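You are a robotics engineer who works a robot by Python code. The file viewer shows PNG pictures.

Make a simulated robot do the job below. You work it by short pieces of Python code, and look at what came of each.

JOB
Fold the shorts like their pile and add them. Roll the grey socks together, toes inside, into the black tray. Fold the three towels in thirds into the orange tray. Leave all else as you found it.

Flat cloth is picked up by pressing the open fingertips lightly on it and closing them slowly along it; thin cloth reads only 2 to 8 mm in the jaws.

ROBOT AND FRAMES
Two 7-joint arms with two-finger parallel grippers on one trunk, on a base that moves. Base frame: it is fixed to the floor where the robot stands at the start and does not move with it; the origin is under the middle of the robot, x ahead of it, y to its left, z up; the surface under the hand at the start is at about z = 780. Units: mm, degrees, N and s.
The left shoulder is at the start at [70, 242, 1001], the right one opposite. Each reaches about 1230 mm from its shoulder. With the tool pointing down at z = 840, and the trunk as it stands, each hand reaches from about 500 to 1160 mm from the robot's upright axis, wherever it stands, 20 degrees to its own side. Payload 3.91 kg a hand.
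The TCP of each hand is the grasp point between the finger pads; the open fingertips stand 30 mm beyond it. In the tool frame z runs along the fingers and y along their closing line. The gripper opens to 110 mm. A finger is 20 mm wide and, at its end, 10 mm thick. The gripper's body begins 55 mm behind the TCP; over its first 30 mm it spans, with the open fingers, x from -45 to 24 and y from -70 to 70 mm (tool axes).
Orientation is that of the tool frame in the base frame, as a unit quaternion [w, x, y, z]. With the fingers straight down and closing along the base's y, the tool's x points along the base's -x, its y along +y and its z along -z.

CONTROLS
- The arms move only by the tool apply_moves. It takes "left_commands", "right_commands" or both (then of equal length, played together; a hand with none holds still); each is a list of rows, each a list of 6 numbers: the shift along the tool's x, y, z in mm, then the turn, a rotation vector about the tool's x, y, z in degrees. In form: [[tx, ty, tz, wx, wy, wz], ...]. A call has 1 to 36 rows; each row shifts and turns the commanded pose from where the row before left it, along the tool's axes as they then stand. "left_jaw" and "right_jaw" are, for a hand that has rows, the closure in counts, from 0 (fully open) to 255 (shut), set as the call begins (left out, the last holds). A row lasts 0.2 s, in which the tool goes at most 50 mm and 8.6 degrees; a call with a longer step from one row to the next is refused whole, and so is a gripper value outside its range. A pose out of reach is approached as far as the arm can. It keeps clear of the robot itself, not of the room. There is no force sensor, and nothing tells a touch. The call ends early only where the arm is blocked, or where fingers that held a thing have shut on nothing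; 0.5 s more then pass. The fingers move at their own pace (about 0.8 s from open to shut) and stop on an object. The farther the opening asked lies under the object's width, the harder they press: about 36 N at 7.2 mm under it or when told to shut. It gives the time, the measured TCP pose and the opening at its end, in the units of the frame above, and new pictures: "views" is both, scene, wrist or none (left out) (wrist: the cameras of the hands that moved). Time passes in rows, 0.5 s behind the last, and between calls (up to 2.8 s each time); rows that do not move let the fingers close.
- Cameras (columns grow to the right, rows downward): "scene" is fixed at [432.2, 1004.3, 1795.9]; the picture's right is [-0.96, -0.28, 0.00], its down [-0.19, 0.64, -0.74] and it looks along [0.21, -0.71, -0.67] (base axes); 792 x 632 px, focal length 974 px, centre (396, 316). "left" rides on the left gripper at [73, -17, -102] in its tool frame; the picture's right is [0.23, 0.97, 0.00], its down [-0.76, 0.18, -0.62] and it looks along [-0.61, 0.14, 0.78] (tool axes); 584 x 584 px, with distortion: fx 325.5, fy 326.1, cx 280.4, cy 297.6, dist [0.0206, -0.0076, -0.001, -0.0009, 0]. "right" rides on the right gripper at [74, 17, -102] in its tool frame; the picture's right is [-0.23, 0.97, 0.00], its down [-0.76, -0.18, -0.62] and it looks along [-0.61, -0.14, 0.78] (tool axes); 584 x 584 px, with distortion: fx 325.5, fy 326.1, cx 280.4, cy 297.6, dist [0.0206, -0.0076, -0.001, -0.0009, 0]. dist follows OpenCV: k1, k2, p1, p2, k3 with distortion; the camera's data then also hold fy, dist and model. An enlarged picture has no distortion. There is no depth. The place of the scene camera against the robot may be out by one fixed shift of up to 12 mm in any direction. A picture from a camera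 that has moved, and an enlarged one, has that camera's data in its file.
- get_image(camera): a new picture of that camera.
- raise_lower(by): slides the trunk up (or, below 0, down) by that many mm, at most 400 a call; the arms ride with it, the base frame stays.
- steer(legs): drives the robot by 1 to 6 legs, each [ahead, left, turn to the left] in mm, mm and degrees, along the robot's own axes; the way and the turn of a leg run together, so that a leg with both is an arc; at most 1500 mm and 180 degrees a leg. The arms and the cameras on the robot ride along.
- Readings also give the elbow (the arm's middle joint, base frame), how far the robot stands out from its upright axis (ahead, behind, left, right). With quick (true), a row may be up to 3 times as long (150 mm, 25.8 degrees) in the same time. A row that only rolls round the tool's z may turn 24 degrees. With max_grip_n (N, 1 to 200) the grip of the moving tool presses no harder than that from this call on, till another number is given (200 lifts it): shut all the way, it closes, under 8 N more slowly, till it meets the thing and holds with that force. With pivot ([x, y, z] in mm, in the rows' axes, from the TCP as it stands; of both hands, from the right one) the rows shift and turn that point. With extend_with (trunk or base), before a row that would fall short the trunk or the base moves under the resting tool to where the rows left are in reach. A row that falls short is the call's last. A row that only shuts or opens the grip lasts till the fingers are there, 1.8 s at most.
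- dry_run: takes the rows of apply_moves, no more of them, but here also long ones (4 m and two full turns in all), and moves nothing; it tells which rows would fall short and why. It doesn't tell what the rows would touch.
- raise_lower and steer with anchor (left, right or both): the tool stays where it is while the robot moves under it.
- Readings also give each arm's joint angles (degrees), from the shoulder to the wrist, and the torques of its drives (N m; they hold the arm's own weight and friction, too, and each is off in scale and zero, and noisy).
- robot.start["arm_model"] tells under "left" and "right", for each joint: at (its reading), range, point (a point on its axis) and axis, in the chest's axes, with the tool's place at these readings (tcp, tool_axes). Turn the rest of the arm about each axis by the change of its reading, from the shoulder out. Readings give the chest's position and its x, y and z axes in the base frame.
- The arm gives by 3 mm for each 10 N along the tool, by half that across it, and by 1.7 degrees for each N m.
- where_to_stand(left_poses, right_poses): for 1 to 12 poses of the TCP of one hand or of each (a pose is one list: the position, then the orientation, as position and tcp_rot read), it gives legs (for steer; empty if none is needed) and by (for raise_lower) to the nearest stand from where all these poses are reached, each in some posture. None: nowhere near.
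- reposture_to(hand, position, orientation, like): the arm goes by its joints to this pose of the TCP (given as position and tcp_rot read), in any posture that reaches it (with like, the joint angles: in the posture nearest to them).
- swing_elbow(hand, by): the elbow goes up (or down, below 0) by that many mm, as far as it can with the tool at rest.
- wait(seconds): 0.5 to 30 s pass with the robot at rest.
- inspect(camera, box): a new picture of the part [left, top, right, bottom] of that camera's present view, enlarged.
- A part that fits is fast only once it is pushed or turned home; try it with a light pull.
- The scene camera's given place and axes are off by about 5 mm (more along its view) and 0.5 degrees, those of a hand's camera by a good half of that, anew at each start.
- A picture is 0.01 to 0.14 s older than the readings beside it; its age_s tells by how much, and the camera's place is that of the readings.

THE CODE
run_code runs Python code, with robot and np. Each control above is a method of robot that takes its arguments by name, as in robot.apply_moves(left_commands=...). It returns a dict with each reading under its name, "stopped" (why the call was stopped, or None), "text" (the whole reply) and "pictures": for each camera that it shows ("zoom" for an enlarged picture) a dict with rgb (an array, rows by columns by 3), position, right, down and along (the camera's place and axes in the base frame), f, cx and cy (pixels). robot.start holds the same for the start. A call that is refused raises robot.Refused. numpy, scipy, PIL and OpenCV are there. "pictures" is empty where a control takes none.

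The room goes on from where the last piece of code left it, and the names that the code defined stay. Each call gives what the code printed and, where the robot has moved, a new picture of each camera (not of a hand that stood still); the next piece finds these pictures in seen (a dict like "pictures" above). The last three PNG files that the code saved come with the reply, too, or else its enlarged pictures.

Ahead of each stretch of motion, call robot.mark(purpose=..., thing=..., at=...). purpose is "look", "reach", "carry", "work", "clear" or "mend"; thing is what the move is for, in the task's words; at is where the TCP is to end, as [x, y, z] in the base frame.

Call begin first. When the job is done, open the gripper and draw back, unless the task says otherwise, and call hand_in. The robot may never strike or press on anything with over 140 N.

Request:
begin()

```text
The code runs in /workdir/runs/start0.
time_s: 0.0
left_position: [662.9, 329.0, 1008.2]
left_tcp_rot: [0.0, 0.001, 1.0, 0.0]
left_finger_gap: 109.9
left_joint angles: [117.1, 61.8, -99.3, 115.0, 107.2, -97.6, 53.3]
left_joint torques: [35.36, -12.49, 14.02, -2.45, 0.34, 0.01, 0.0]
left_elbow: [329.0, 702.0, 1126.0]
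right_position: [870.7, -169.0, 993.7]
right_tcp_rot: [-0.001, 0.0, 1.0, -0.001]
right_finger_gap: 109.9
right_joint angles: [105.7, 35.5, -93.2, 85.3, 101.9, -96.7, 50.1]
right_joint torques: [36.57, -2.62, 22.06, -1.99, -0.38, 0.4, -0.06]
right_elbow: [515.0, -527.0, 1124.0]
trunk travel left (down, up): [-446.0, 494.0]
robot x, y, heading: [-0.3, -0.6, 0.1]
stands out: [930.0, 270.0, 790.0, 610.0]
chest position: [9.7, 1.4, 1000.0]
chest axes: [[1.0, -0.0001, -0.0097], [0.0001, 1.0, -0.0014], [0.0097, 0.0014, 1.0]]
at 0 s; pictures: scene, right, left
```

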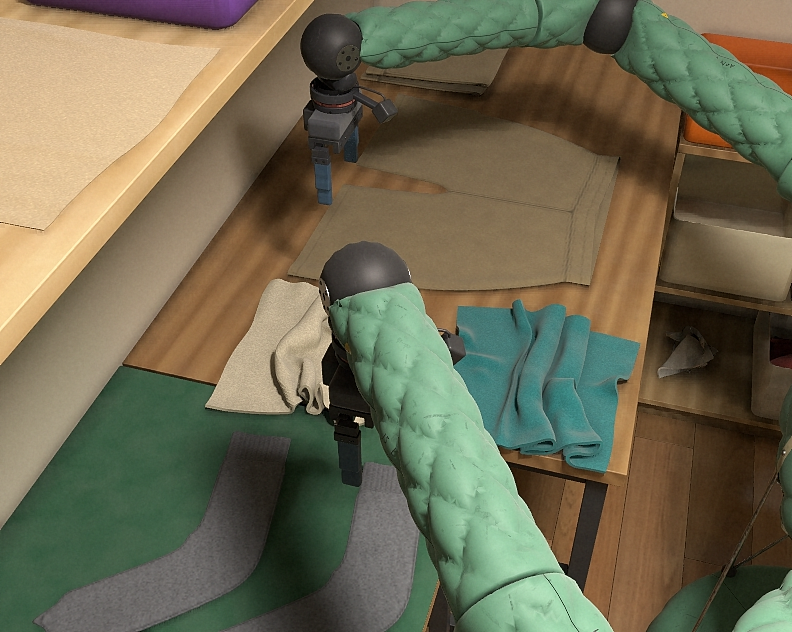

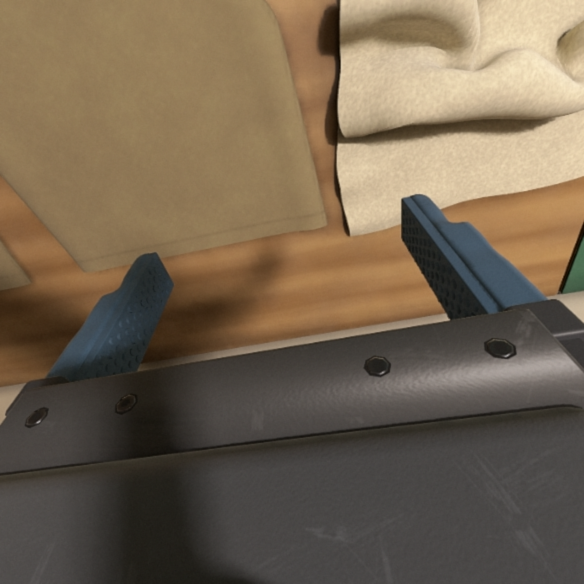

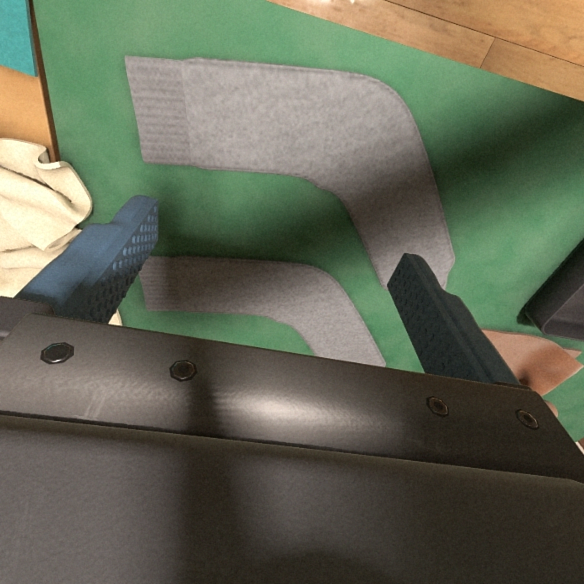

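```python
import json
print(robot.start.keys())
for k,v in robot.start.items():
    if k not in('pictures','text'): print(k, v)
for k,v in robot.start['pictures'].items():
    print(k,{a:(b if a!='rgb' else b.shape) for a,b in v.items()})
print([m for m in dir(robot) if not m.startswith('_')])
```

```text
dict_keys(['stopped', 'text', 'time_s', 'left_position', 'left_tcp_rot', 'left_finger_gap', 'left_joint angles', 'left_joint torques', 'left_elbow', 'right_position', 'right_tcp_rot', 'right_finger_gap', 'right_joint angles', 'right_joint torques', 'right_elbow', 'trunk travel left (down, up)', 'robot x, y, heading', 'stands out', 'chest position', 'chest axes', 'pictures', 'arm_model'])
stopped None
time_s 0.0
left_position [662.9, 329.0, 1008.2]
left_tcp_rot [0.0, 0.001, 1.0, 0.0]
left_finger_gap 109.9
left_joint angles [117.1, 61.8, -99.3, 115.0, 107.2, -97.6, 53.3]
left_joint torques [35.36, -12.49, 14.02, -2.45, 0.34, 0.01, 0.0]
left_elbow [329.0, 702.0, 1126.0]
right_position [870.7, -169.0, 993.7]
right_tcp_rot [-0.001, 0.0, 1.0, -0.001]
right_finger_gap 109.9
right_joint angles [105.7, 35.5, -93.2, 85.3, 101.9, -96.7, 50.1]
right_joint torques [36.57, -2.62, 22.06, -1.99, -0.38, 0.4, -0.06]
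right_elbow [515.0, -527.0, 1124.0]
trunk travel left (down, up) [-446.0, 494.0]
robot x, y, heading [-0.3, -0.6, 0.1]
stands out [930.0, 270.0, 790.0, 610.0]
chest position [9.7, 1.4, 1000.0]
chest axes [[1.0, -0.0001, -0.0097], [0.0001, 1.0, -0.0014], [0.0097, 0.0014, 1.0]]
arm_model {'left': {'at': [117.05, 61.82, -99.33, 115.01, 107.21, -97.65, 53.25], 'range': [[-66.0, 170.0], [-23.0, 147.0], [-147.0, 147.0], [2.0, 144.0], [-164.0, 164.0], [-115.0, 115.0], [-172.0, 172.0]], 'point': [[60.3, 154.5, 1.5], [60.3, 241.1, 1.7], [128.2, 384.1, 37.4], [318.0, 700.3, 130.3], [439.5, 595.6, 164.3], [639.7, 325.7, 212.4], [640.7, 325.9, 157.4]], 'axis': [[0.0, -1.0, -0.0014], [-0.4634, -0.0012, 0.8861], [-0.4184, -0.8812, -0.2201], [0.3307, 0.0779, -0.9405], [-0.5897, 0.7952, -0.1415], [-0.8017, -0.5975, -0.0168], [-0.0186, -0.0032, 0.9998]], 'slides': [False, False, False, False, False, False, False], 'tcp': [643.2, 326.3, 22.4], 'tool_axes': [[-0.9998, 0.001, -0.0185], [0.0009, 1.0, 0.0033], [0.0186, 0.0032, -0.9998]]}, 'right': {'at': [105.75, 35.54, -93.19, 85.31, 101.94, -96.68, 50.11], 'range': [[-66.0, 170.0], [-23.0, 147.0], [-147.0, 147.0], [2.0, 144.0], [-164.0, 164.0], [-115.0, 115.0], [-172.0, 172.0]], 'point': [[60.3, -157.3, 1.1], [60.3, -243.9, 1.0], [187.0, -338.3, 37.9], [503.9, -528.3, 128.2], [632.4, -430.6, 156.8], [847.9, -171.9, 200.6], [848.9, -171.9, 145.6]], 'axis': [[0.0, -1.0, -0.0014], [0.2807, 0.0013, -0.9598], [0.781, -0.5816, 0.2276], [-0.2492, 0.044, 0.9675], [0.6347, 0.7619, 0.1288], [0.7672, -0.6413, 0.0129], [0.018, 0.0014, -0.9998]], 'slides': [False, False, False, False, False, False, False], 'tcp': [851.3, -171.7, 10.6], 'tool_axes': [[-0.9998, -0.0001, -0.018], [-0.0001, 1.0, 0.0014], [0.018, 0.0014, -0.9998]]}}
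scene {'position': array([ 432.2, 1004.3, 1795.9]), 'right': array([-0.9592, -0.2827,  0.    ]), 'down': array([-0.1892,  0.642 , -0.743 ]), 'along': array([ 0.2101, -0.7127, -0.6693]), 'f': 973.9, 'cx': 396.0, 'cy': 316.0, 'age_s': 0.047, 'rgb': (632, 792, 3)}
right {'position': array([ 797.6, -151.2, 1096.2]), 'right': array([ 0.2249,  0.9744, -0.0013]), 'down': array([ 0.7619, -0.175 ,  0.6236]), 'along': array([ 0.6074, -0.1412, -0.7817]), 'f': 325.5, 'cx': 280.4, 'cy': 297.6, 'fy': 326.1, 'dist': array([ 0.0206, -0.0076, -0.001 , -0.0009,  0.    ]), 'model': 'radial', 'age_s': 0.045, 'rgb': (584, 584, 3)}
left {'position': array([ 589.5,  311.7, 1111.1]), 'right': array([-2.287e-01,  9.735e-01,  4.000e-04]), 'down': array([0.7609, 0.1785, 0.6239]), 'along': array([ 0.6073,  0.143 , -0.7815]), 'f': 325.5, 'cx': 280.4, 'cy': 297.6, 'fy': 326.1, 'dist': array([ 0.0206, -0.0076, -0.001 , -0.0009,  0.    ]), 'model': 'radial', 'age_s': 0.03, 'rgb': (584, 584, 3)}
['Refused', 'start']
at 0 s; pictures: none, as the robot has not moved
```

```python
r=robot.inspect(camera='scene',box=[330,0,630,200])
r=robot.inspect(camera='scene',box=[560,0,792,240])
r=robot.inspect(camera='scene',box=[190,240,660,500])
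```

```text
at 0 s; pictures: 002_zoom.png, 003_zoom.png, 004_zoom.png
```

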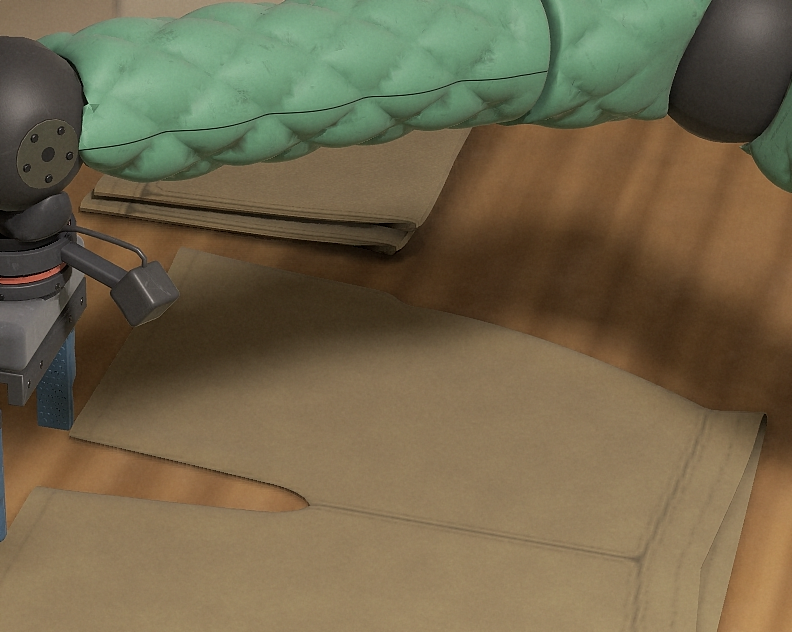

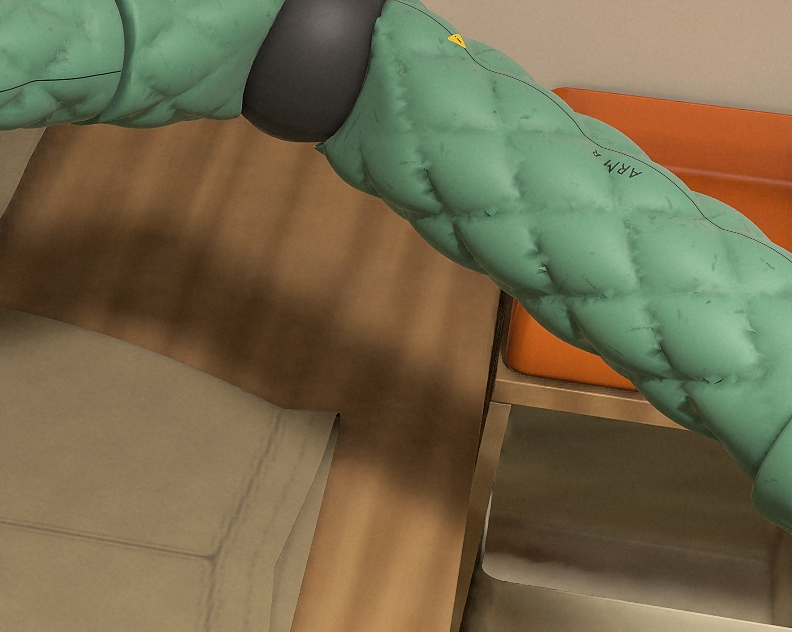

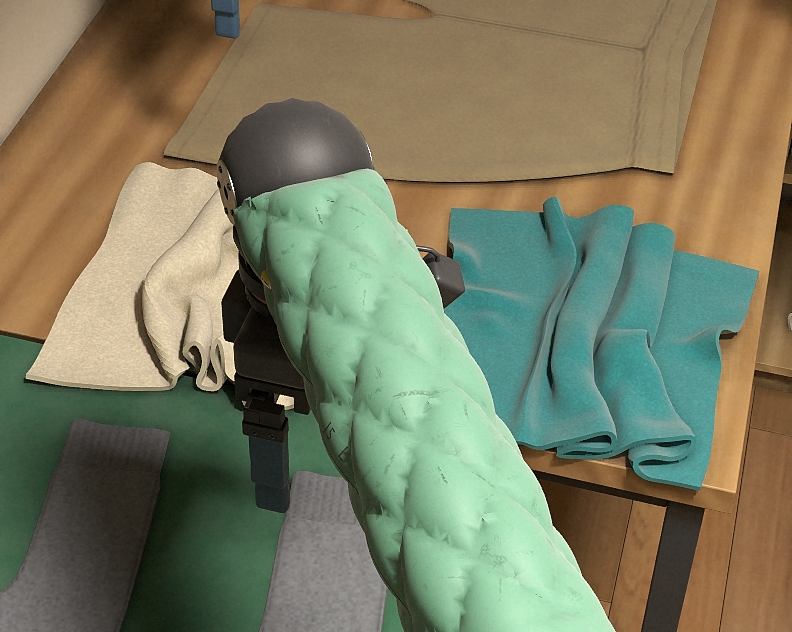

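```python
import cv2
from PIL import Image, ImageDraw
from scipy.spatial.transform import Rotation as Rot
def ray(p,u,v):
    fx=p['f']; fy=p.get('fy',fx)
    if 'dist' in p and p['dist'] is not None:
        K=np.array([[fx,0,p['cx']],[0,fy,p['cy']],[0,0,1.]])
        xy=cv2.undistortPoints(np.array([[[u,v]]],float),K,np.array(p['dist'],float))[0,0]
    else: xy=[(u-p['cx'])/fx,(v-p['cy'])/fy]
    d=np.array(p['along'])+xy[0]*np.array(p['right'])+xy[1]*np.array(p['down'])
    return np.array(p['position'],float),d/np.linalg.norm(d)
def px(p,u,v,z=780):
    o,d=ray(p,u,v); return o+d*(z-o[2])/d[2]
def proj(p,P):
    P=np.asarray(P,float); q=P-np.array(p['position'])
    Z=q@np.array(p['along']); x=q@np.array(p['right'])/Z; y=q@np.array(p['down'])/Z
    if 'dist' in p and p['dist'] is not None:
        k1,k2,p1,p2,k3=p['dist']; r2=np.minimum(x*x+y*y,3.0); s=1+k1*r2+k2*r2**2+k3*r2**3
        x,y=x*s+2*p1*x*y+p2*(r2+2*x*x), y*s+p1*(r2+2*y*y)+2*p2*x*y
    u=p['f']*x+p['cx']; v=p.get('fy',p['f'])*y+p['cy']
    u=np.where(Z>1,u,-1e4); v=np.where(Z>1,v,-1e4)
    return np.stack([u,v],-1)
def tri(obs):
    A=np.zeros((3,3)); b=np.zeros(3); L=[]
    for p,u,v in obs:
        o,d=ray(p,u,v); M=np.eye(3)-np.outer(d,d); A+=M; b+=M@o; L.append((o,M))
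    X=np.linalg.solve(A,b); return X,[round(float(np.linalg.norm(M@(X-o))),1) for o,M in L]
def ortho(p,x0,x1,y0,y1,z=780,s=1.0,name=None,grid=50,marks=()):
    # picture: up = +x, left = +y
    H=int((x1-x0)*s); W=int((y1-y0)*s)
    ys=y1-(np.arange(W)+.5)/s; xs=x1-(np.arange(H)+.5)/s
    Y,X=np.meshgrid(ys,xs); P=np.stack([X,Y,np.full_like(X,z)],-1)
    uv=proj(p,P).astype(np.float32)
    im=cv2.remap(np.ascontiguousarray(p['rgb']),uv[...,0],uv[...,1],cv2.INTER_CUBIC)
    if grid:
        ov=im.copy()
        for x in range(int(np.ceil(x0/grid))*grid,int(x1)+1,grid):
            r=int((x1-x)*s); cv2.line(ov,(0,r),(W,r),(255,255,255),1)
        for y in range(int(np.ceil(y0/grid))*grid,int(y1)+1,grid):
            c=int((y1-y)*s); cv2.line(ov,(c,0),(c,H),(255,255,255),1)
        im=cv2.addWeighted(im,.78,ov,.22,0)
        st=grid if grid*s>=45 else 2*grid
        for x in range(int(np.ceil(x0/st))*st,int(x1)+1,st):
            cv2.putText(im,str(x),(2,int((x1-x)*s)+4),0,.42,(255,255,0),1,cv2.LINE_AA)
        for y in range(int(np.ceil(y0/st))*st,int(y1)+1,st):
            cv2.putText(im,str(y),(int((y1-y)*s)-14,12),0,.42,(255,255,0),1,cv2.LINE_AA)
    for m in marks:
        cv2.circle(im,(int((y1-m[1])*s),int((x1-m[0])*s)),4,(255,0,0),1)
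    if name: Image.fromarray(im).save(name)
    return im
S0=robot.start['pictures']
ortho(S0['scene'],100,1300,-1200,700,s=0.7,name='o1.png',grid=100)
ortho(S0['left'],400,1100,0,1000,s=1,name='o2.png')
ortho(S0['right'],650,1200,-600,300,s=1,name='o3.png')
```

```text
at 0 s; pictures: o1.png, o2.png, o3.png
```

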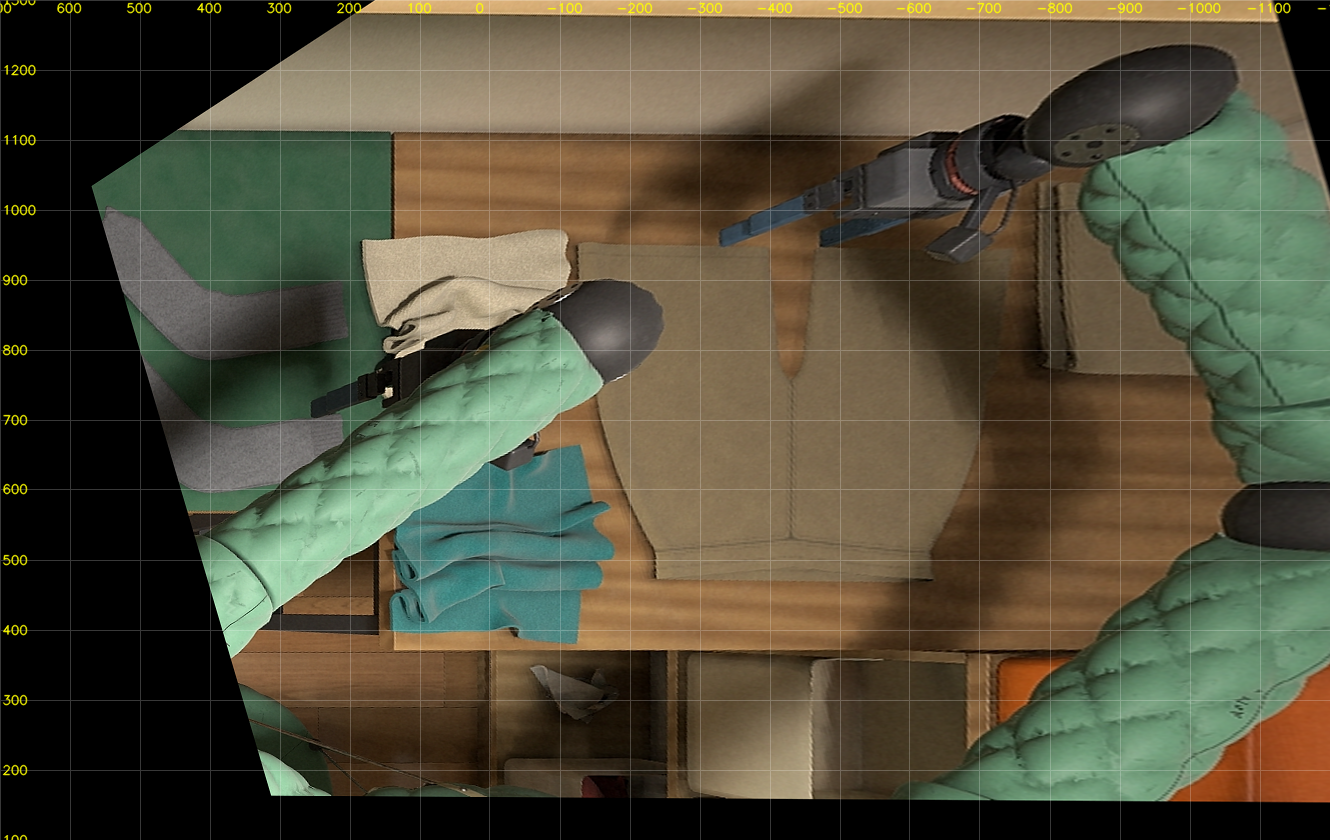

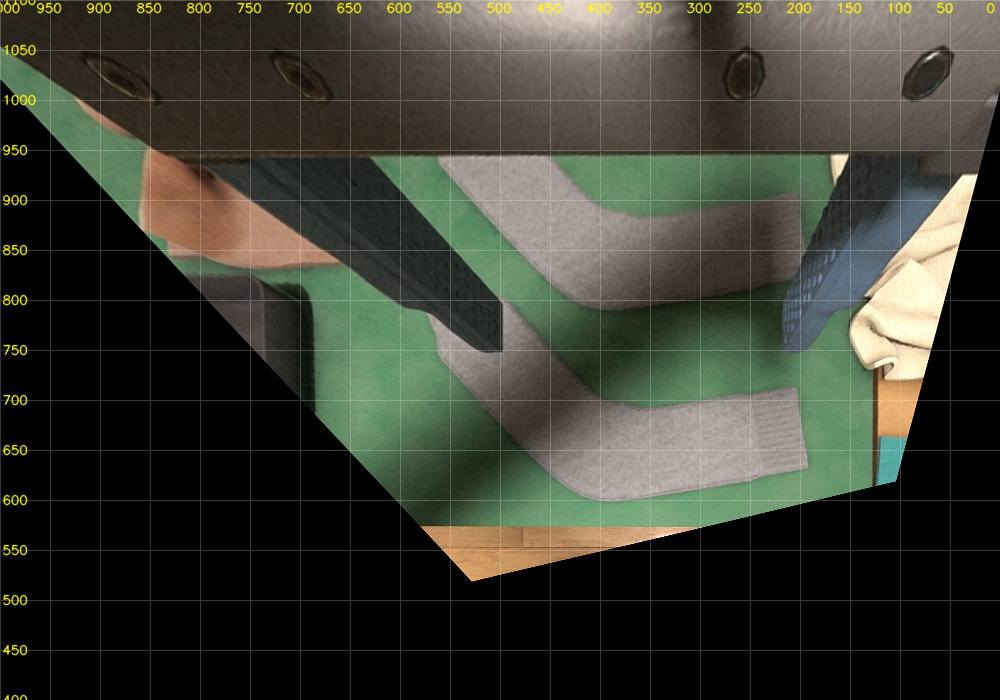

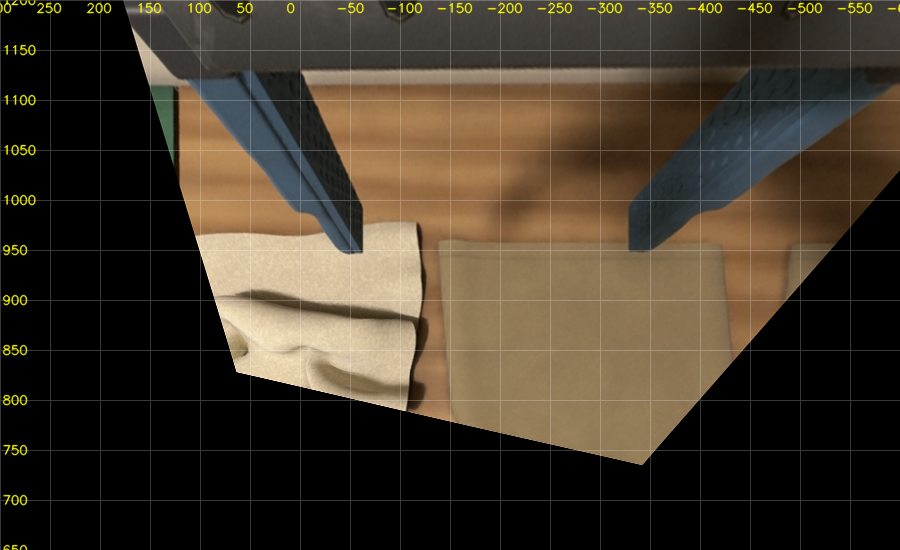

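```python
s=S0['scene']
for nm,(u,v,z) in dict(shelfbottom=(640,406,0),shelfbottom2=(780,437,0),shelfbottom_b=(640,400,30)).items(): print(nm,px(s,u,v,z).round())
for z in (600,650,700,750,780): print(z,px(s,679,144,z).round(),px(s,740,156,z).round())
for z in (900,1000,1100): print('upper shelf',z,px(s,0,365,z).round(),px(s,315,0,z).round())
r=robot.inspect(camera='scene',box=[350,40,520,120])
r=robot.inspect(camera='left',box=[420,220,584,420])
r=robot.inspect(camera='scene',box=[560,100,792,632])
```

```text
shelfbottom [ 316. -758.    0.]
shelfbottom2 [ -20. -751.    0.]
shelfbottom_b [ 320. -749.   30.]
600 [  354. -1014.   600.] [  219. -1002.   600.]
650 [ 357. -930.  650.] [ 228. -918.  650.]
700 [ 360. -845.  700.] [ 237. -834.  700.]
750 [ 364. -761.  750.] [ 246. -750.  750.]
780 [ 366. -710.  780.] [ 251. -700.  780.]
upper shelf 900 [1181.  287.  900.] [1167. -873.  900.]
upper shelf 1000 [1097.  367. 1000.] [1085. -664. 1000.]
upper shelf 1100 [1014.  447. 1100.] [1003. -454. 1100.]
at 0 s; pictures: 005_zoom.png, 006_zoom.png, 007_zoom.png
```

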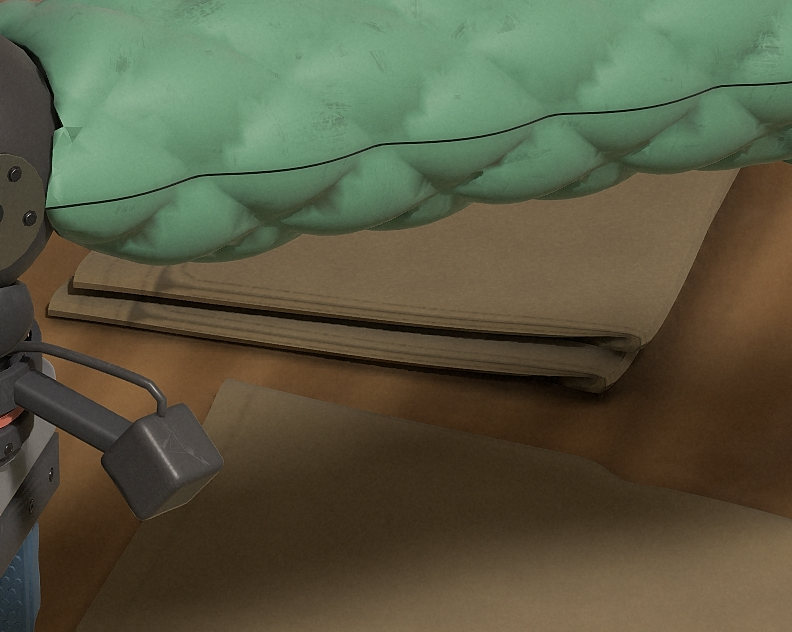

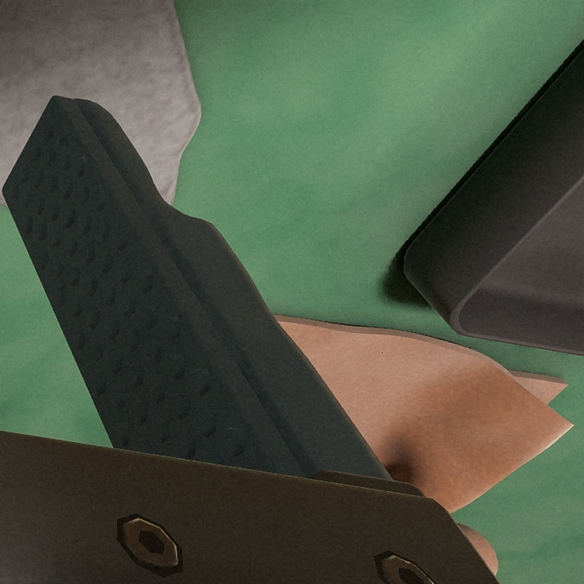

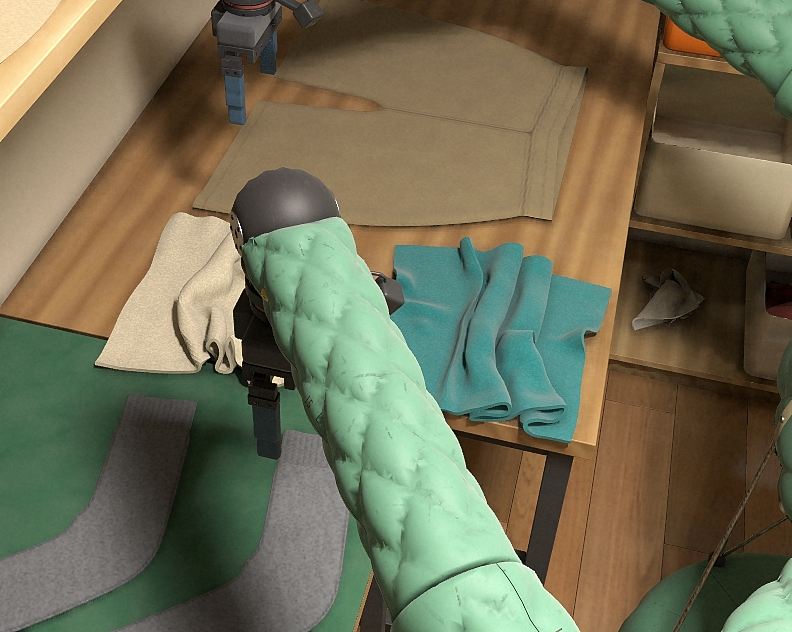

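```python
from scipy.optimize import least_squares
AM=robot.start['arm_model']
def fk(h,q):
    m=AM[h]; R=np.eye(3); t=np.zeros(3); pts=[]
    for i in range(7):
        a=np.array(m['axis'][i]); a/=np.linalg.norm(a); p=np.array(m['point'][i])
        pts.append(R@p+t)
        Ri=Rot.from_rotvec(a*np.radians(q[i]-m['at'][i])).as_matrix()
        t=R@(p-Ri@p)+t; R=R@Ri
    return R@np.array(m['tcp'])+t, R@np.array(m['tool_axes']).T, pts
RD=np.diag([-1.,1,-1])
def Rz(a): return Rot.from_euler('z',a,degrees=True).as_matrix()
def ori(yaw=0,tilt=0,tdir=0):
    # fingers down, yaw about vertical; then fingertips swung by tilt toward horizontal direction tdir (deg)
    d=np.array([np.cos(np.radians(tdir)),np.sin(np.radians(tdir)),0]); ax=np.cross([0,0,-1.],d)
    return Rot.from_rotvec(ax*np.radians(tilt)).as_matrix()@Rz(yaw)@RD
def ik(h,p,R,base=(0,0,0),zc=1000,q0=None):
    m=AM[h]; lo,hi=np.array(m['range']).T
    Rb=Rz(base[2]); pc=Rb.T@(np.array(p,float)-[base[0],base[1],0])-[18,1.4,zc-12]; Rc=Rb.T@R
    q0=np.array(m['at']) if q0 is None else np.array(q0)
    def f(q):
        t,Rt,_=fk(h,q); return np.r_[t-pc,300*Rot.from_matrix(Rt.T@Rc).as_rotvec(),0.02*(q-q0)]
    r=least_squares(f,np.clip(q0,lo+1.1,hi-1.1),bounds=(lo+1,hi-1),max_nfev=60)
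    e=np.linalg.norm(r.fun[:6]); t,Rt,pts=fk(h,r.x)
    el=Rb@(pts[3]+[18,1.4,zc-12])+[base[0],base[1],0]
    return r.x,e,el
def chk(h,poses,base,zc=1000,q=None):
    for p,R in poses:
        q,e,el=ik(h,p,R,base,zc,q); print(' ',h,np.round(p),'err %.1f'%e,q.round(),'elbow',el.round())
for base in [(-30,-380,0),(-40,-380,12)]:
    print(base)
    chk('left',[((495,-640,812),ori(0)),((495,-445,1000),ori(0)),((495,-255,825),ori(0,30,-90)),((490,-280,812),ori(-90)),((950,-280,830),ori(-90,30,180))],base)
    chk('right',[((935,-745,812),ori(0)),((935,-445,1050),ori(0)),((935,-150,825),ori(0,30,-90)),((490,-420,812),ori(90)),((950,-420,830),ori(90,30,180))],base)
def Q(R):
    x,y,z,w=Rot.from_matrix(R).as_quat(); return [float(w),float(x),float(y),float(z)]
def RQ(q): return Rot.from_quat([q[1],q[2],q[3],q[0]]).as_matrix()
P=lambda p,R:[float(a) for a in p]+Q(R)
r=robot.where_to_stand(left_poses=[P((495,-640,812),ori(0)),P((495,-255,825),ori(0,30,-90))],right_poses=[P((935,-745,812),ori(0)),P((935,-150,825),ori(0,30,-90))])
print(r['text'])
```

```text
(-30, -380, 0)
  left [ 495 -640  812] err 0.0 [102.   2. -99. 108.  99. -78. 104.] elbow [ 579. -156. 1099.]
  left [ 495 -445 1000] err 0.0 [112.  25. -88. 121. 113. -89.  96.] elbow [ 516.   55. 1185.]
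  left [ 495 -255  825] err 0.0 [ 93.  61. -94. 138.  98. -59.  74.] elbow [ 344.  317. 1005.]
  left [ 490 -280  812] err 0.0 [ 100.   45. -100.  135.   94.  -83.    0.] elbow [ 453.  216. 1060.]
  left [ 950 -280  830] err 0.0 [  92.   10.  -97.   38.  112. -114.  -59.] elbow [ 587.  -79. 1010.]
  right [ 935 -745  812] err 0.0 [ 95.  41. -98.  70.  95. -87.  28.] elbow [ 479. -950. 1024.]
  right [ 935 -445 1050] err 0.0 [ 107.   18.  -93.   60.  103. -100.   43.] elbow [ 551. -752. 1144.]
  right [ 935 -150  825] err 15.2 [  90.  -22.  -90.   22.   68. -109.   40.] elbow [ 536. -386.  990.]
  right [ 490 -420  812] err 0.0 [  79.   36.  -78.  133.   88. -100.    5.] elbow [ 500. -913.  915.]
  right [ 950 -420  830] err 0.0 [  92.    5.  -98.   34.  113. -114.  -58.] elbow [ 590. -628. 1008.]
(-40, -380, 12)
  left [ 495 -640  812] err 0.0 [102. -10. -98. 100. 101. -78.  97.] elbow [ 516. -150. 1100.]
  left [ 495 -445 1000] err 0.0 [111.  12. -87. 114. 112. -88.  90.] elbow [ 457.   54. 1189.]
  left [ 495 -255  825] err 0.0 [ 89.  45. -90. 130. 100. -61.  70.] elbow [313. 306. 990.]
  left [ 490 -280  812] err 0.0 [ 98.  30. -97. 128.  94. -83.  -6.] elbow [ 406.  210. 1057.]
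  left [ 950 -280  830] err 23.9 [  93.  -18. -144.    9.  151. -114.  -78.] elbow [ 523. -203.  995.]
  right [ 935 -745  812] err 0.0 [  97.   58. -100.   77.   94.  -87.   30.] elbow [ 486. -966. 1022.]
  right [ 935 -445 1050] err 0.0 [ 108.   35.  -95.   69.  103. -101.   47.] elbow [ 577. -779. 1138.]
  right [ 935 -150  825] err 0.0 [  96.   -4. -109.   38.   90. -107.   49.] elbow [ 596. -420. 1036.]
  right [ 490 -420  812] err 0.0 [ 98.  52. -97. 138.  93. -86.   8.] elbow [ 524. -918. 1036.]
  right [ 950 -420  830] err 0.0 [  90.   25.  -90.   50.  109. -114.  -49.] elbow [ 622. -688.  992.]
legs: [[225.0, -225.0, 0.0]]
by: 300.0
at 0 s; pictures: scene
```

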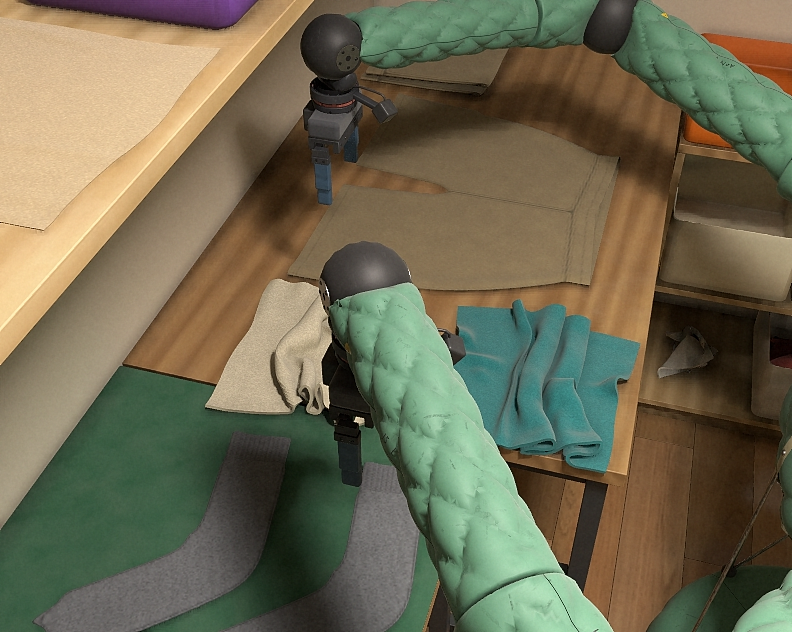

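```python
from scipy.spatial.transform import Slerp
from scipy.interpolate import PchipInterpolator, CubicSpline
CMD={}; LAST={}; LOG=[]
def sync(r,hands=('left','right')):
    for h in hands: CMD[h]=(np.array(r[h+'_position'],float),RQ(r[h+'_tcp_rot']))
def show(r):
    global LAST
    LAST=r
    print('t',r.get('time_s'),'stopped:',r['stopped'],'base',r.get('robot x, y, heading'),'chest z',r['chest position'][2])
    for h in('left','right'):
        print(' ',h,r[h+'_position'],'cmd',CMD[h][0].round(1),'gap',r[h+'_finger_gap'],'q',np.round(r[h+'_joint angles']).astype(int).tolist(),'el',r[h+'_elbow'])
sync(robot.start)
robot.mark(purpose='reach',thing='shorts',at=[900,-559,1114])
r=robot.raise_lower(by=120)
r=robot.steer(legs=[[30,-390,0]])
sync(r); show(r); print(r['text'])
```

```text
t 5.0 stopped: None base [30.0, -396.9, 0.4] chest z 1120.5
  left [691.2, -65.4, 1128.2] cmd [ 691.2  -65.4 1128.2] gap 109.9 q [117, 62, -99, 115, 107, -98, 53] el [353.0, 305.0, 1247.0]
  right [903.9, -561.4, 1113.1] cmd [ 903.9 -561.4 1113.1] gap 109.9 q [106, 36, -93, 86, 102, -97, 50] el [551.0, -923.0, 1244.0]
time_s: 5.0
left_position: [691.2, -65.4, 1128.2]
left_tcp_rot: [-0.001, -0.004, 1.0, 0.0]
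left_finger_gap: 109.9
left_joint angles: [117.1, 61.9, -99.4, 115.1, 107.3, -97.6, 53.3]
left_joint torques: [36.08, -11.91, 14.33, -2.86, 0.23, -0.11, -0.04]
left_elbow: [353.0, 305.0, 1247.0]
right_position: [903.9, -561.4, 1113.1]
right_tcp_rot: [-0.002, -0.005, 1.0, -0.001]
right_finger_gap: 109.9
right_joint angles: [105.7, 35.7, -93.2, 85.5, 102.0, -96.7, 50.2]
right_joint torques: [37.42, -2.88, 22.58, -2.51, -0.15, 0.23, 0.05]
right_elbow: [551.0, -923.0, 1244.0]
trunk travel left (down, up): [-566.0, 374.0]
robot x, y, heading: [30.0, -396.9, 0.4]
stands out: [930.0, 270.0, 790.0, 610.0]
chest position: [42.4, -399.4, 1120.5]
chest axes: [[0.9999, 0.0102, -0.0098], [-0.0102, 0.9999, -0.0009], [0.0098, 0.001, 1.0]]
at 5 s; pictures: scene, right, left
```

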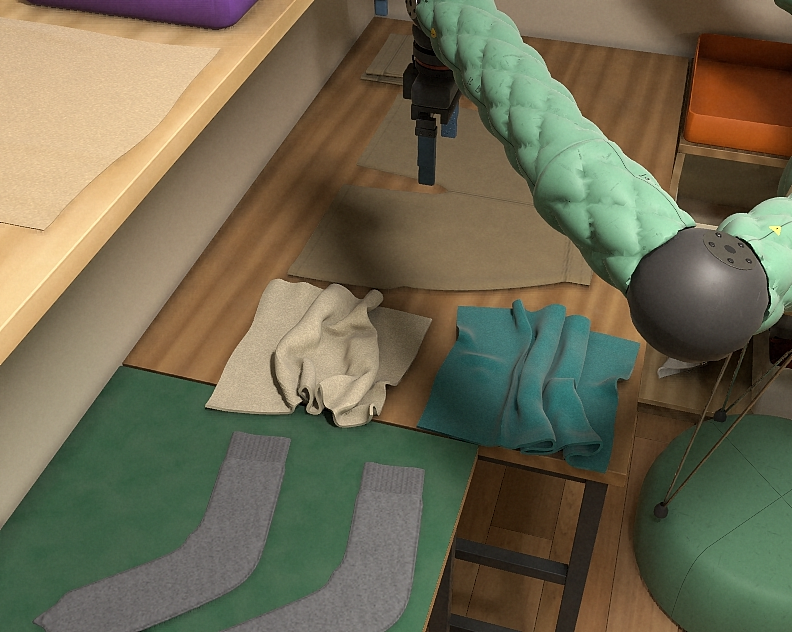

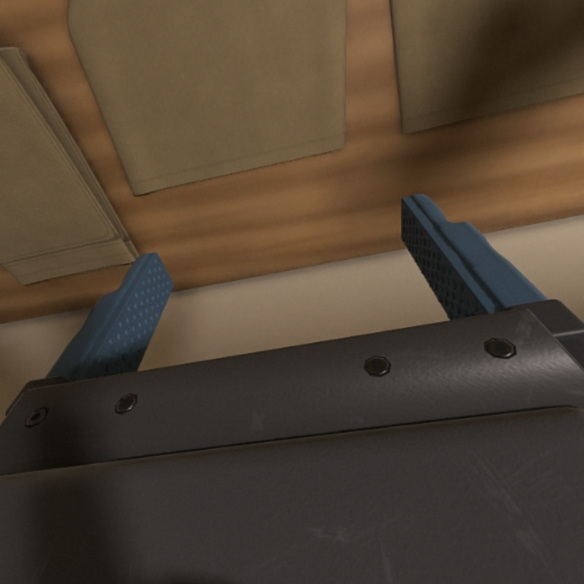

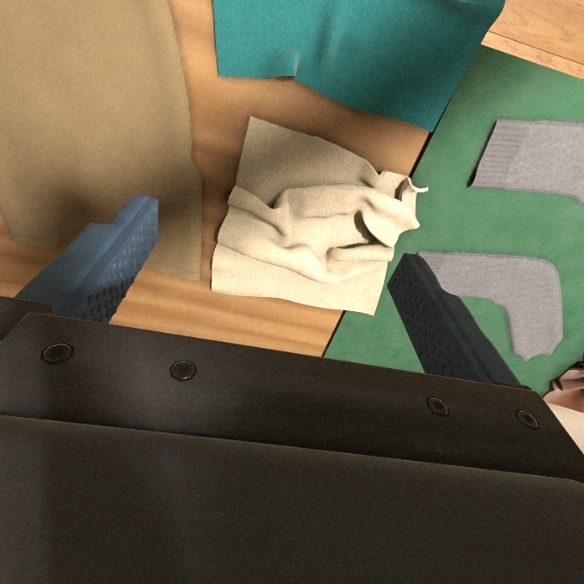

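```python
S1=dict(seen)
ortho(S1['right'],650,1200,-1100,-250,z=783,s=1.3,name='o1.png')
ortho(S1['scene'],300,1150,-800,600,z=783,s=1.0,name='o2.png')
r=robot.inspect(camera='right',box=[0,20,280,300]); Image.fromarray(r['pictures']['zoom']['rgb']).save('z1.png')
```

```text
at 5 s; pictures: o1.png, o2.png, z1.png
```

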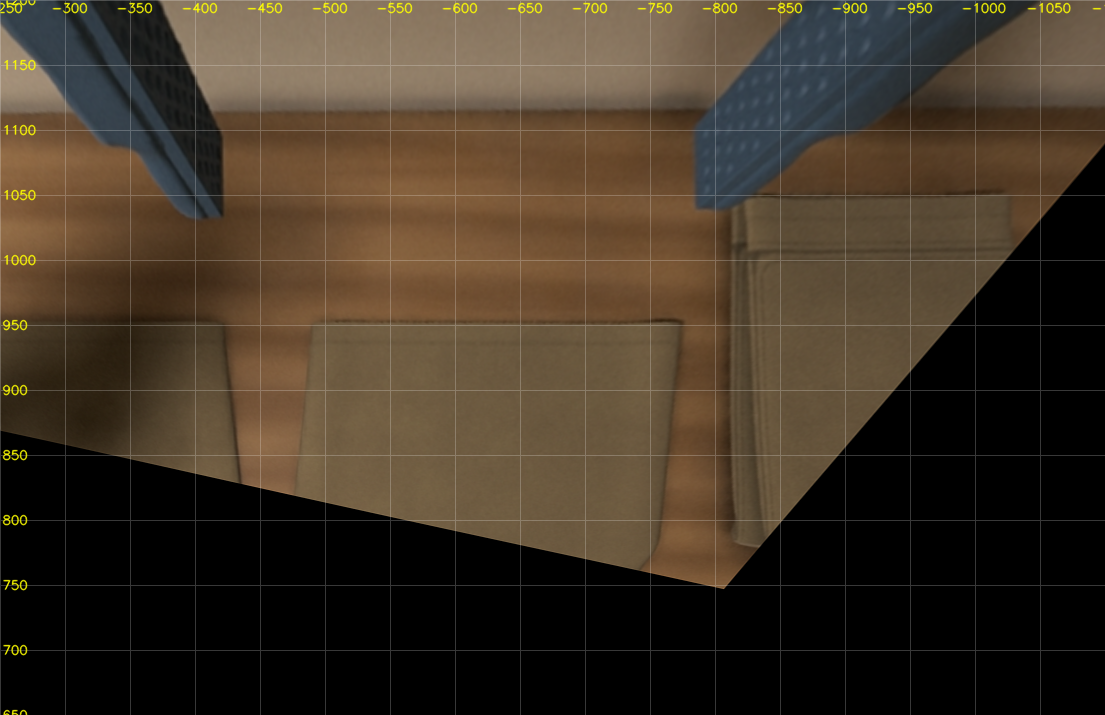

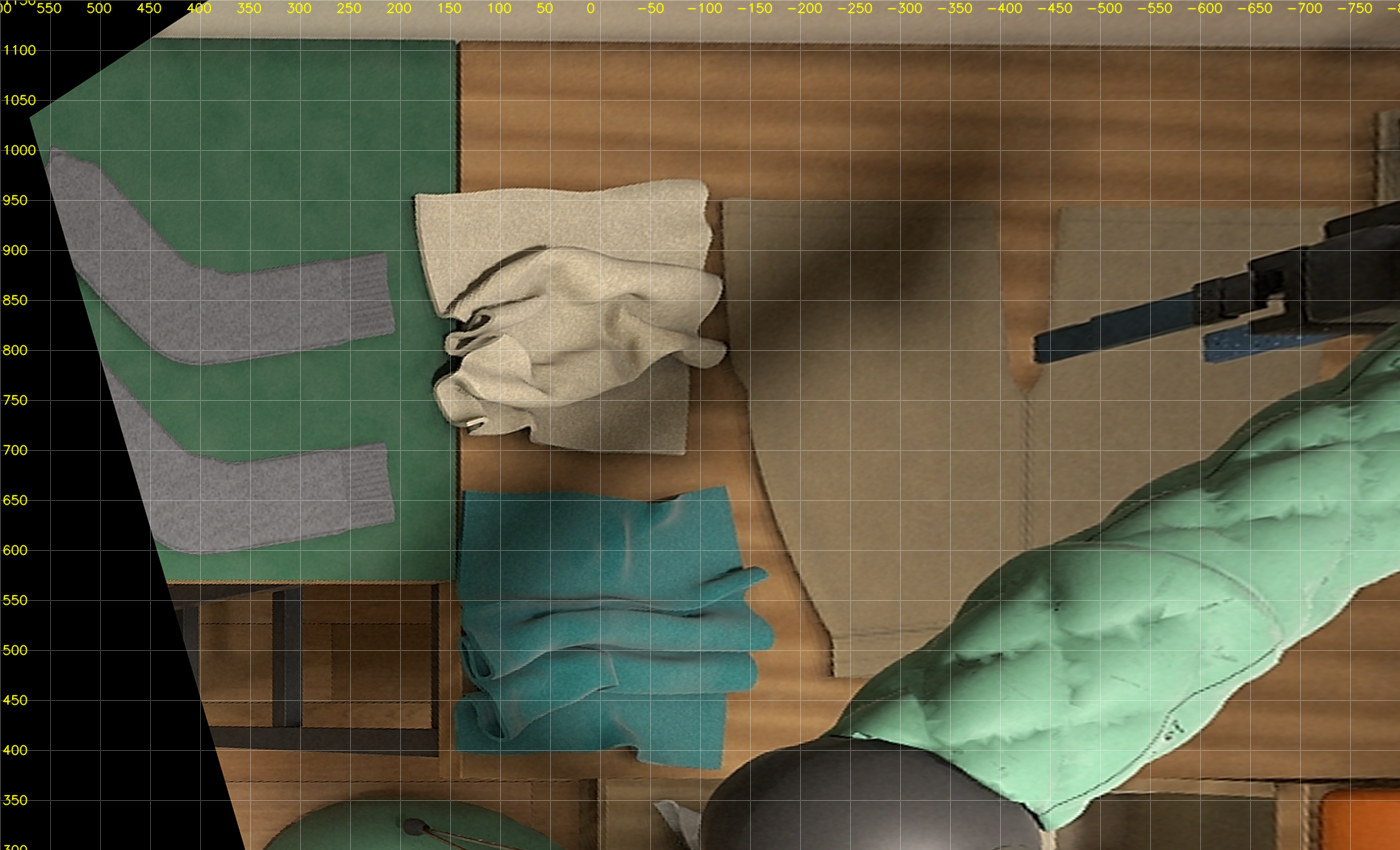

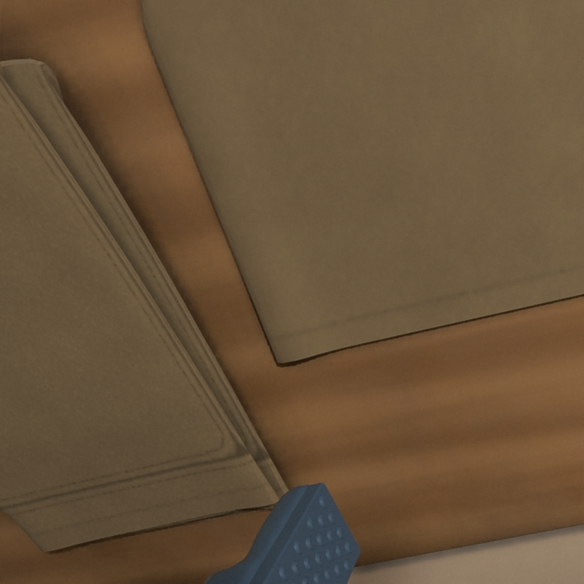

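```python
def jaw(mm): return int(np.clip(round(255*(1-mm/110.)),0,255))
def ang(A,B): return np.degrees(np.linalg.norm(Rot.from_matrix(A.T@B).as_rotvec()))
class Path:
    def __init__(s,wps,t=None,smooth=True):
        s.P=np.array([w[0] for w in wps],float); s.R=[w[1] for w in wps]
        d=[max(np.linalg.norm(s.P[i+1]-s.P[i]),ang(s.R[i],s.R[i+1])*50/8.6,1e-3) for i in range(len(wps)-1)]
        s.t=np.r_[0,np.cumsum(d)]/sum(d) if t is None else np.array(t,float)
        s.f=PchipInterpolator(s.t,s.P) if smooth and len(wps)>2 else (lambda u: np.array([np.interp(u,s.t,s.P[:,k]) for k in range(3)]))
        s.sl=Slerp(s.t,Rot.from_matrix(np.array(s.R)))
    def at(s,u):
        u=float(np.clip(u,0,s.t[-1])); return np.array(s.f(u)),s.sl(u).as_matrix()
def ease(n,a=2.0):
    if n<=2: return np.arange(1,n+1)/n
    k=np.arange(n)+.5; v=np.minimum(1,np.minimum(k,n-k)/a); return np.cumsum(v)/v.sum()
def torows(start,poses):
    p,R=start; rows=[]
    for p2,R2 in poses:
        rows.append([float(a) for a in np.r_[R.T@(p2-p),np.degrees(Rot.from_matrix(R.T@R2).as_rotvec())]]); p,R=p2,R2
    return rows
def plan(left=None,right=None,v=46,w=8.2,t=None,nmin=1,smooth=True,hold=0,pre=0):
    paths={h:Path([CMD[h]]+[(np.array(p,float),R) for p,R in wp],t,smooth) for h,wp in(('left',left),('right',right)) if wp}
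    for n in range(nmin,200):
        us=ease(n); poses={h:[pa.at(u) for u in us] for h,pa in paths.items()}
        rows={h:np.array(torows(CMD[h],poses[h])) for h in paths}
        if all(np.linalg.norm(r[:,:3],axis=1).max()<=v and np.linalg.norm(r[:,3:],axis=1).max()<=w for r in rows.values()): break
    return {h:[CMD[h]]*pre+poses[h]+[poses[h][-1]]*hold for h in poses}
def dry(poses):
    kw={h+'_commands':torows(CMD[h],poses[h][:36]) for h in poses}
    r=robot.dry_run(**kw); return r['text']
def play(poses,lj=None,rj=None,views=None,quiet=False,**kw2):
    n=len(next(iter(poses.values()))); i=0
    while i<n:
        j=min(n,i+36); kw=dict(kw2)
        for h in poses: kw[h+'_commands']=torows(CMD[h],poses[h][i:j])
        if i==0:
            if lj is not None: kw['left_jaw']=jaw(lj)
            if rj is not None: kw['right_jaw']=jaw(rj)
        if views and j==n: kw['views']=views
        r=robot.apply_moves(**kw); LOG.append(r)
        for h in poses: CMD[h]=poses[h][j-1]
        if r['stopped']:
            print('STOPPED',r['text']); sync(r,list(poses)); break
        i=j
    if not quiet: show(r)
    else:
        global LAST; LAST=r
    return r
def go(left=None,right=None,lj=None,rj=None,v=46,w=8.2,t=None,nmin=1,smooth=True,hold=0,pre=0,check=True,**kw):
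    poses=plan(left,right,v,w,t,nmin,smooth,hold,pre)
    if check:
        tx=dry(poses)
        if 'short' in tx and 'no row' not in tx.lower() and 'none' not in tx.lower():
            print('DRY:',tx); raise RuntimeError('dry run')
    return play(poses,lj,rj,**kw)
ps=plan(left=[((505,-250,900),ori(0))]); print(len(ps['left'])); print(dry(ps))
```

```text
10
every row is in reach
at 5 s; pictures: scene
```

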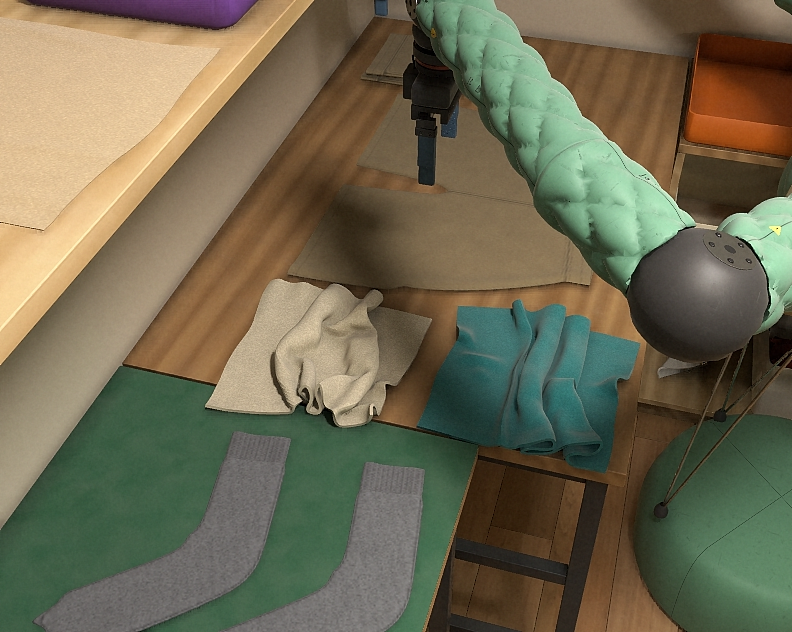

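```python
def go(left=None,right=None,lj=None,rj=None,v=46,w=8.2,t=None,nmin=1,smooth=True,hold=0,pre=0,check=True,**kw):
    poses=plan(left,right,v,w,t,nmin,smooth,hold,pre)
    if check:
        tx=dry(poses)
        if 'every row is in reach' not in tx:
            print('DRY:',tx); raise RuntimeError('dry run')
    return play(poses,lj,rj,**kw)
robot.mark(purpose='reach',thing='shorts',at=[500,-265,900])
r=go(left=[((500,-265,900),ori(0))],lj=50)
r=robot.inspect(camera='scene',box=[345,0,545,130]); Z1=r['pictures']['zoom']
```

```text
t 8.1 stopped: None base [30.0, -396.7, 0.4] chest z 1121.8
  left [499.3, -265.2, 901.2] cmd [ 500. -265.  900.] gap 49.7 q [102, 48, -107, 143, 88, -79, 93] el [477.0, 225.0, 1196.0]
  right [903.6, -561.4, 1113.0] cmd [ 903.9 -561.4 1113.1] gap 109.9 q [106, 36, -93, 86, 102, -97, 50] el [551.0, -923.0, 1245.0]
at 8 s; pictures: scene, left, 018_zoom.png
```

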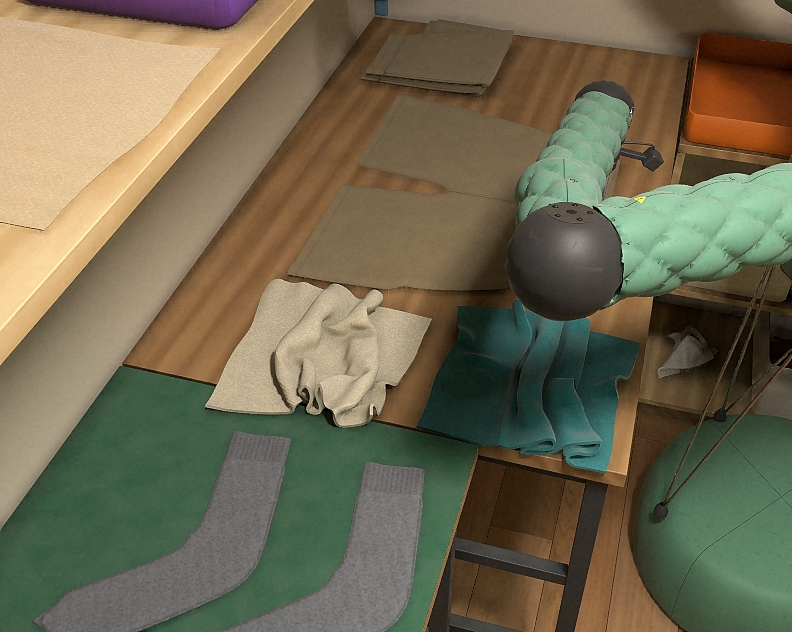

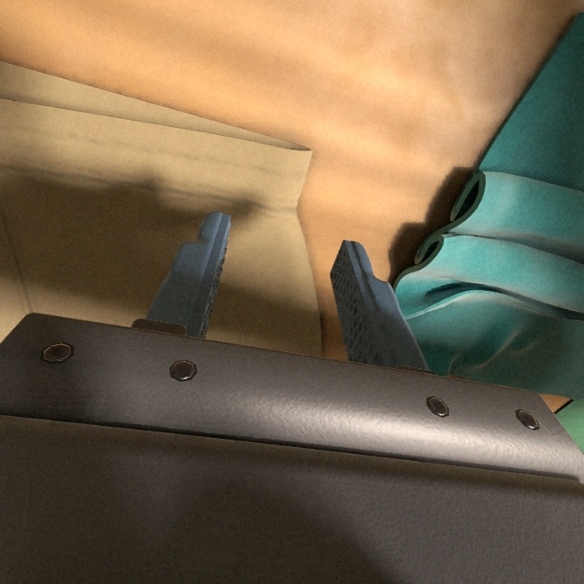

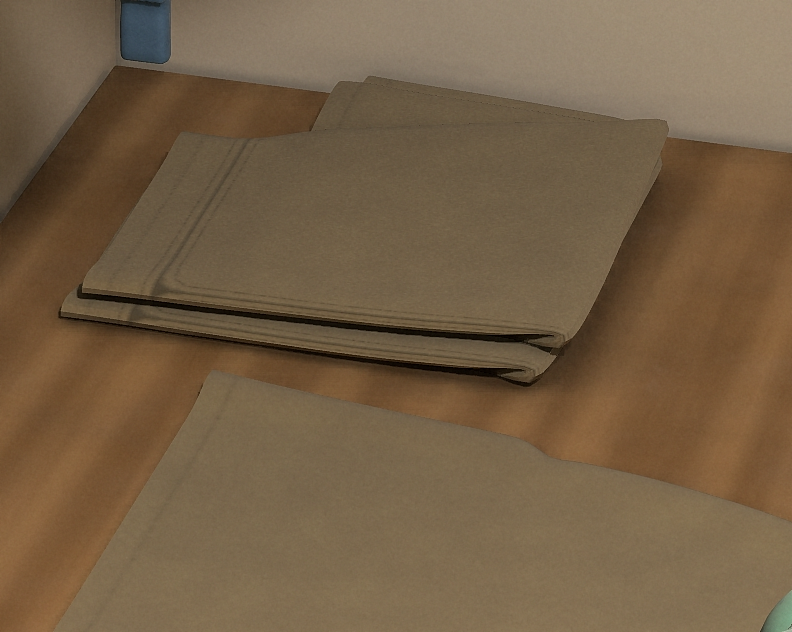

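```python
S2=dict(seen); S2['right']=S1['right']
def crops(items,name,half=14,k=8,cols=6):
    tiles=[]
    for p,u,v in items:
        M=np.array([[k,0,(half-u)*k],[0,k,(half-v)*k]],float)
        t=cv2.warpAffine(np.ascontiguousarray(p['rgb']),M,(2*half*k,2*half*k),flags=cv2.INTER_CUBIC)
        lo,hi=np.percentile(t,[1,99]); t=np.clip((t-lo)*255./max(hi-lo,30),0,255).astype(np.uint8)
        c=half*k; cv2.line(t,(c-25,c),(c-6,c),(255,0,0),1); cv2.line(t,(c+6,c),(c+25,c),(255,0,0),1); cv2.line(t,(c,c-25),(c,c-6),(255,0,0),1); cv2.line(t,(c,c+6),(c,c+25),(255,0,0),1)
        cv2.putText(t,'%d:%.0f,%.0f'%(len(tiles),u,v),(2,12),0,.45,(0,255,255),1); tiles.append(t)
    while len(tiles)%cols: tiles.append(np.zeros_like(tiles[0]))
    Image.fromarray(np.vstack([np.hstack(tiles[i:i+cols]) for i in range(0,len(tiles),cols)])).save(name)
sc=S2['scene']
C={'hemLo':[(sc,288,274),(S0['right'],327,226),(S1['left'],199,280)],
   'hemLi':[(sc,345,185),(S0['right'],85,272),(S1['right'],404,133)],
   'hemRi':[(sc,358,164),(S0['right'],30,286),(S1['right'],344,147)],
   'hemRo':[(sc,398,95),(S1['right'],134,195)],
   'waistL':[(S0['scene'],590,286),(S2['left'],313,150)],
   'cuffA1':[(sc,365,463),(S0['left'],143,162),(S1['left'],471,186)],
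   'cuffA2':[(sc,424,469),(S0['left'],125,56),(S1['left'],497,121)],
   'cream':[(sc,432,319),(S1['left'],250,116)],
   'cream2':[(sc,205,407),(S1['left'],375,315)]}
crops([o for k in C for o in C[k]],'c.png')
```

```text
at 8 s; pictures: c.png
```

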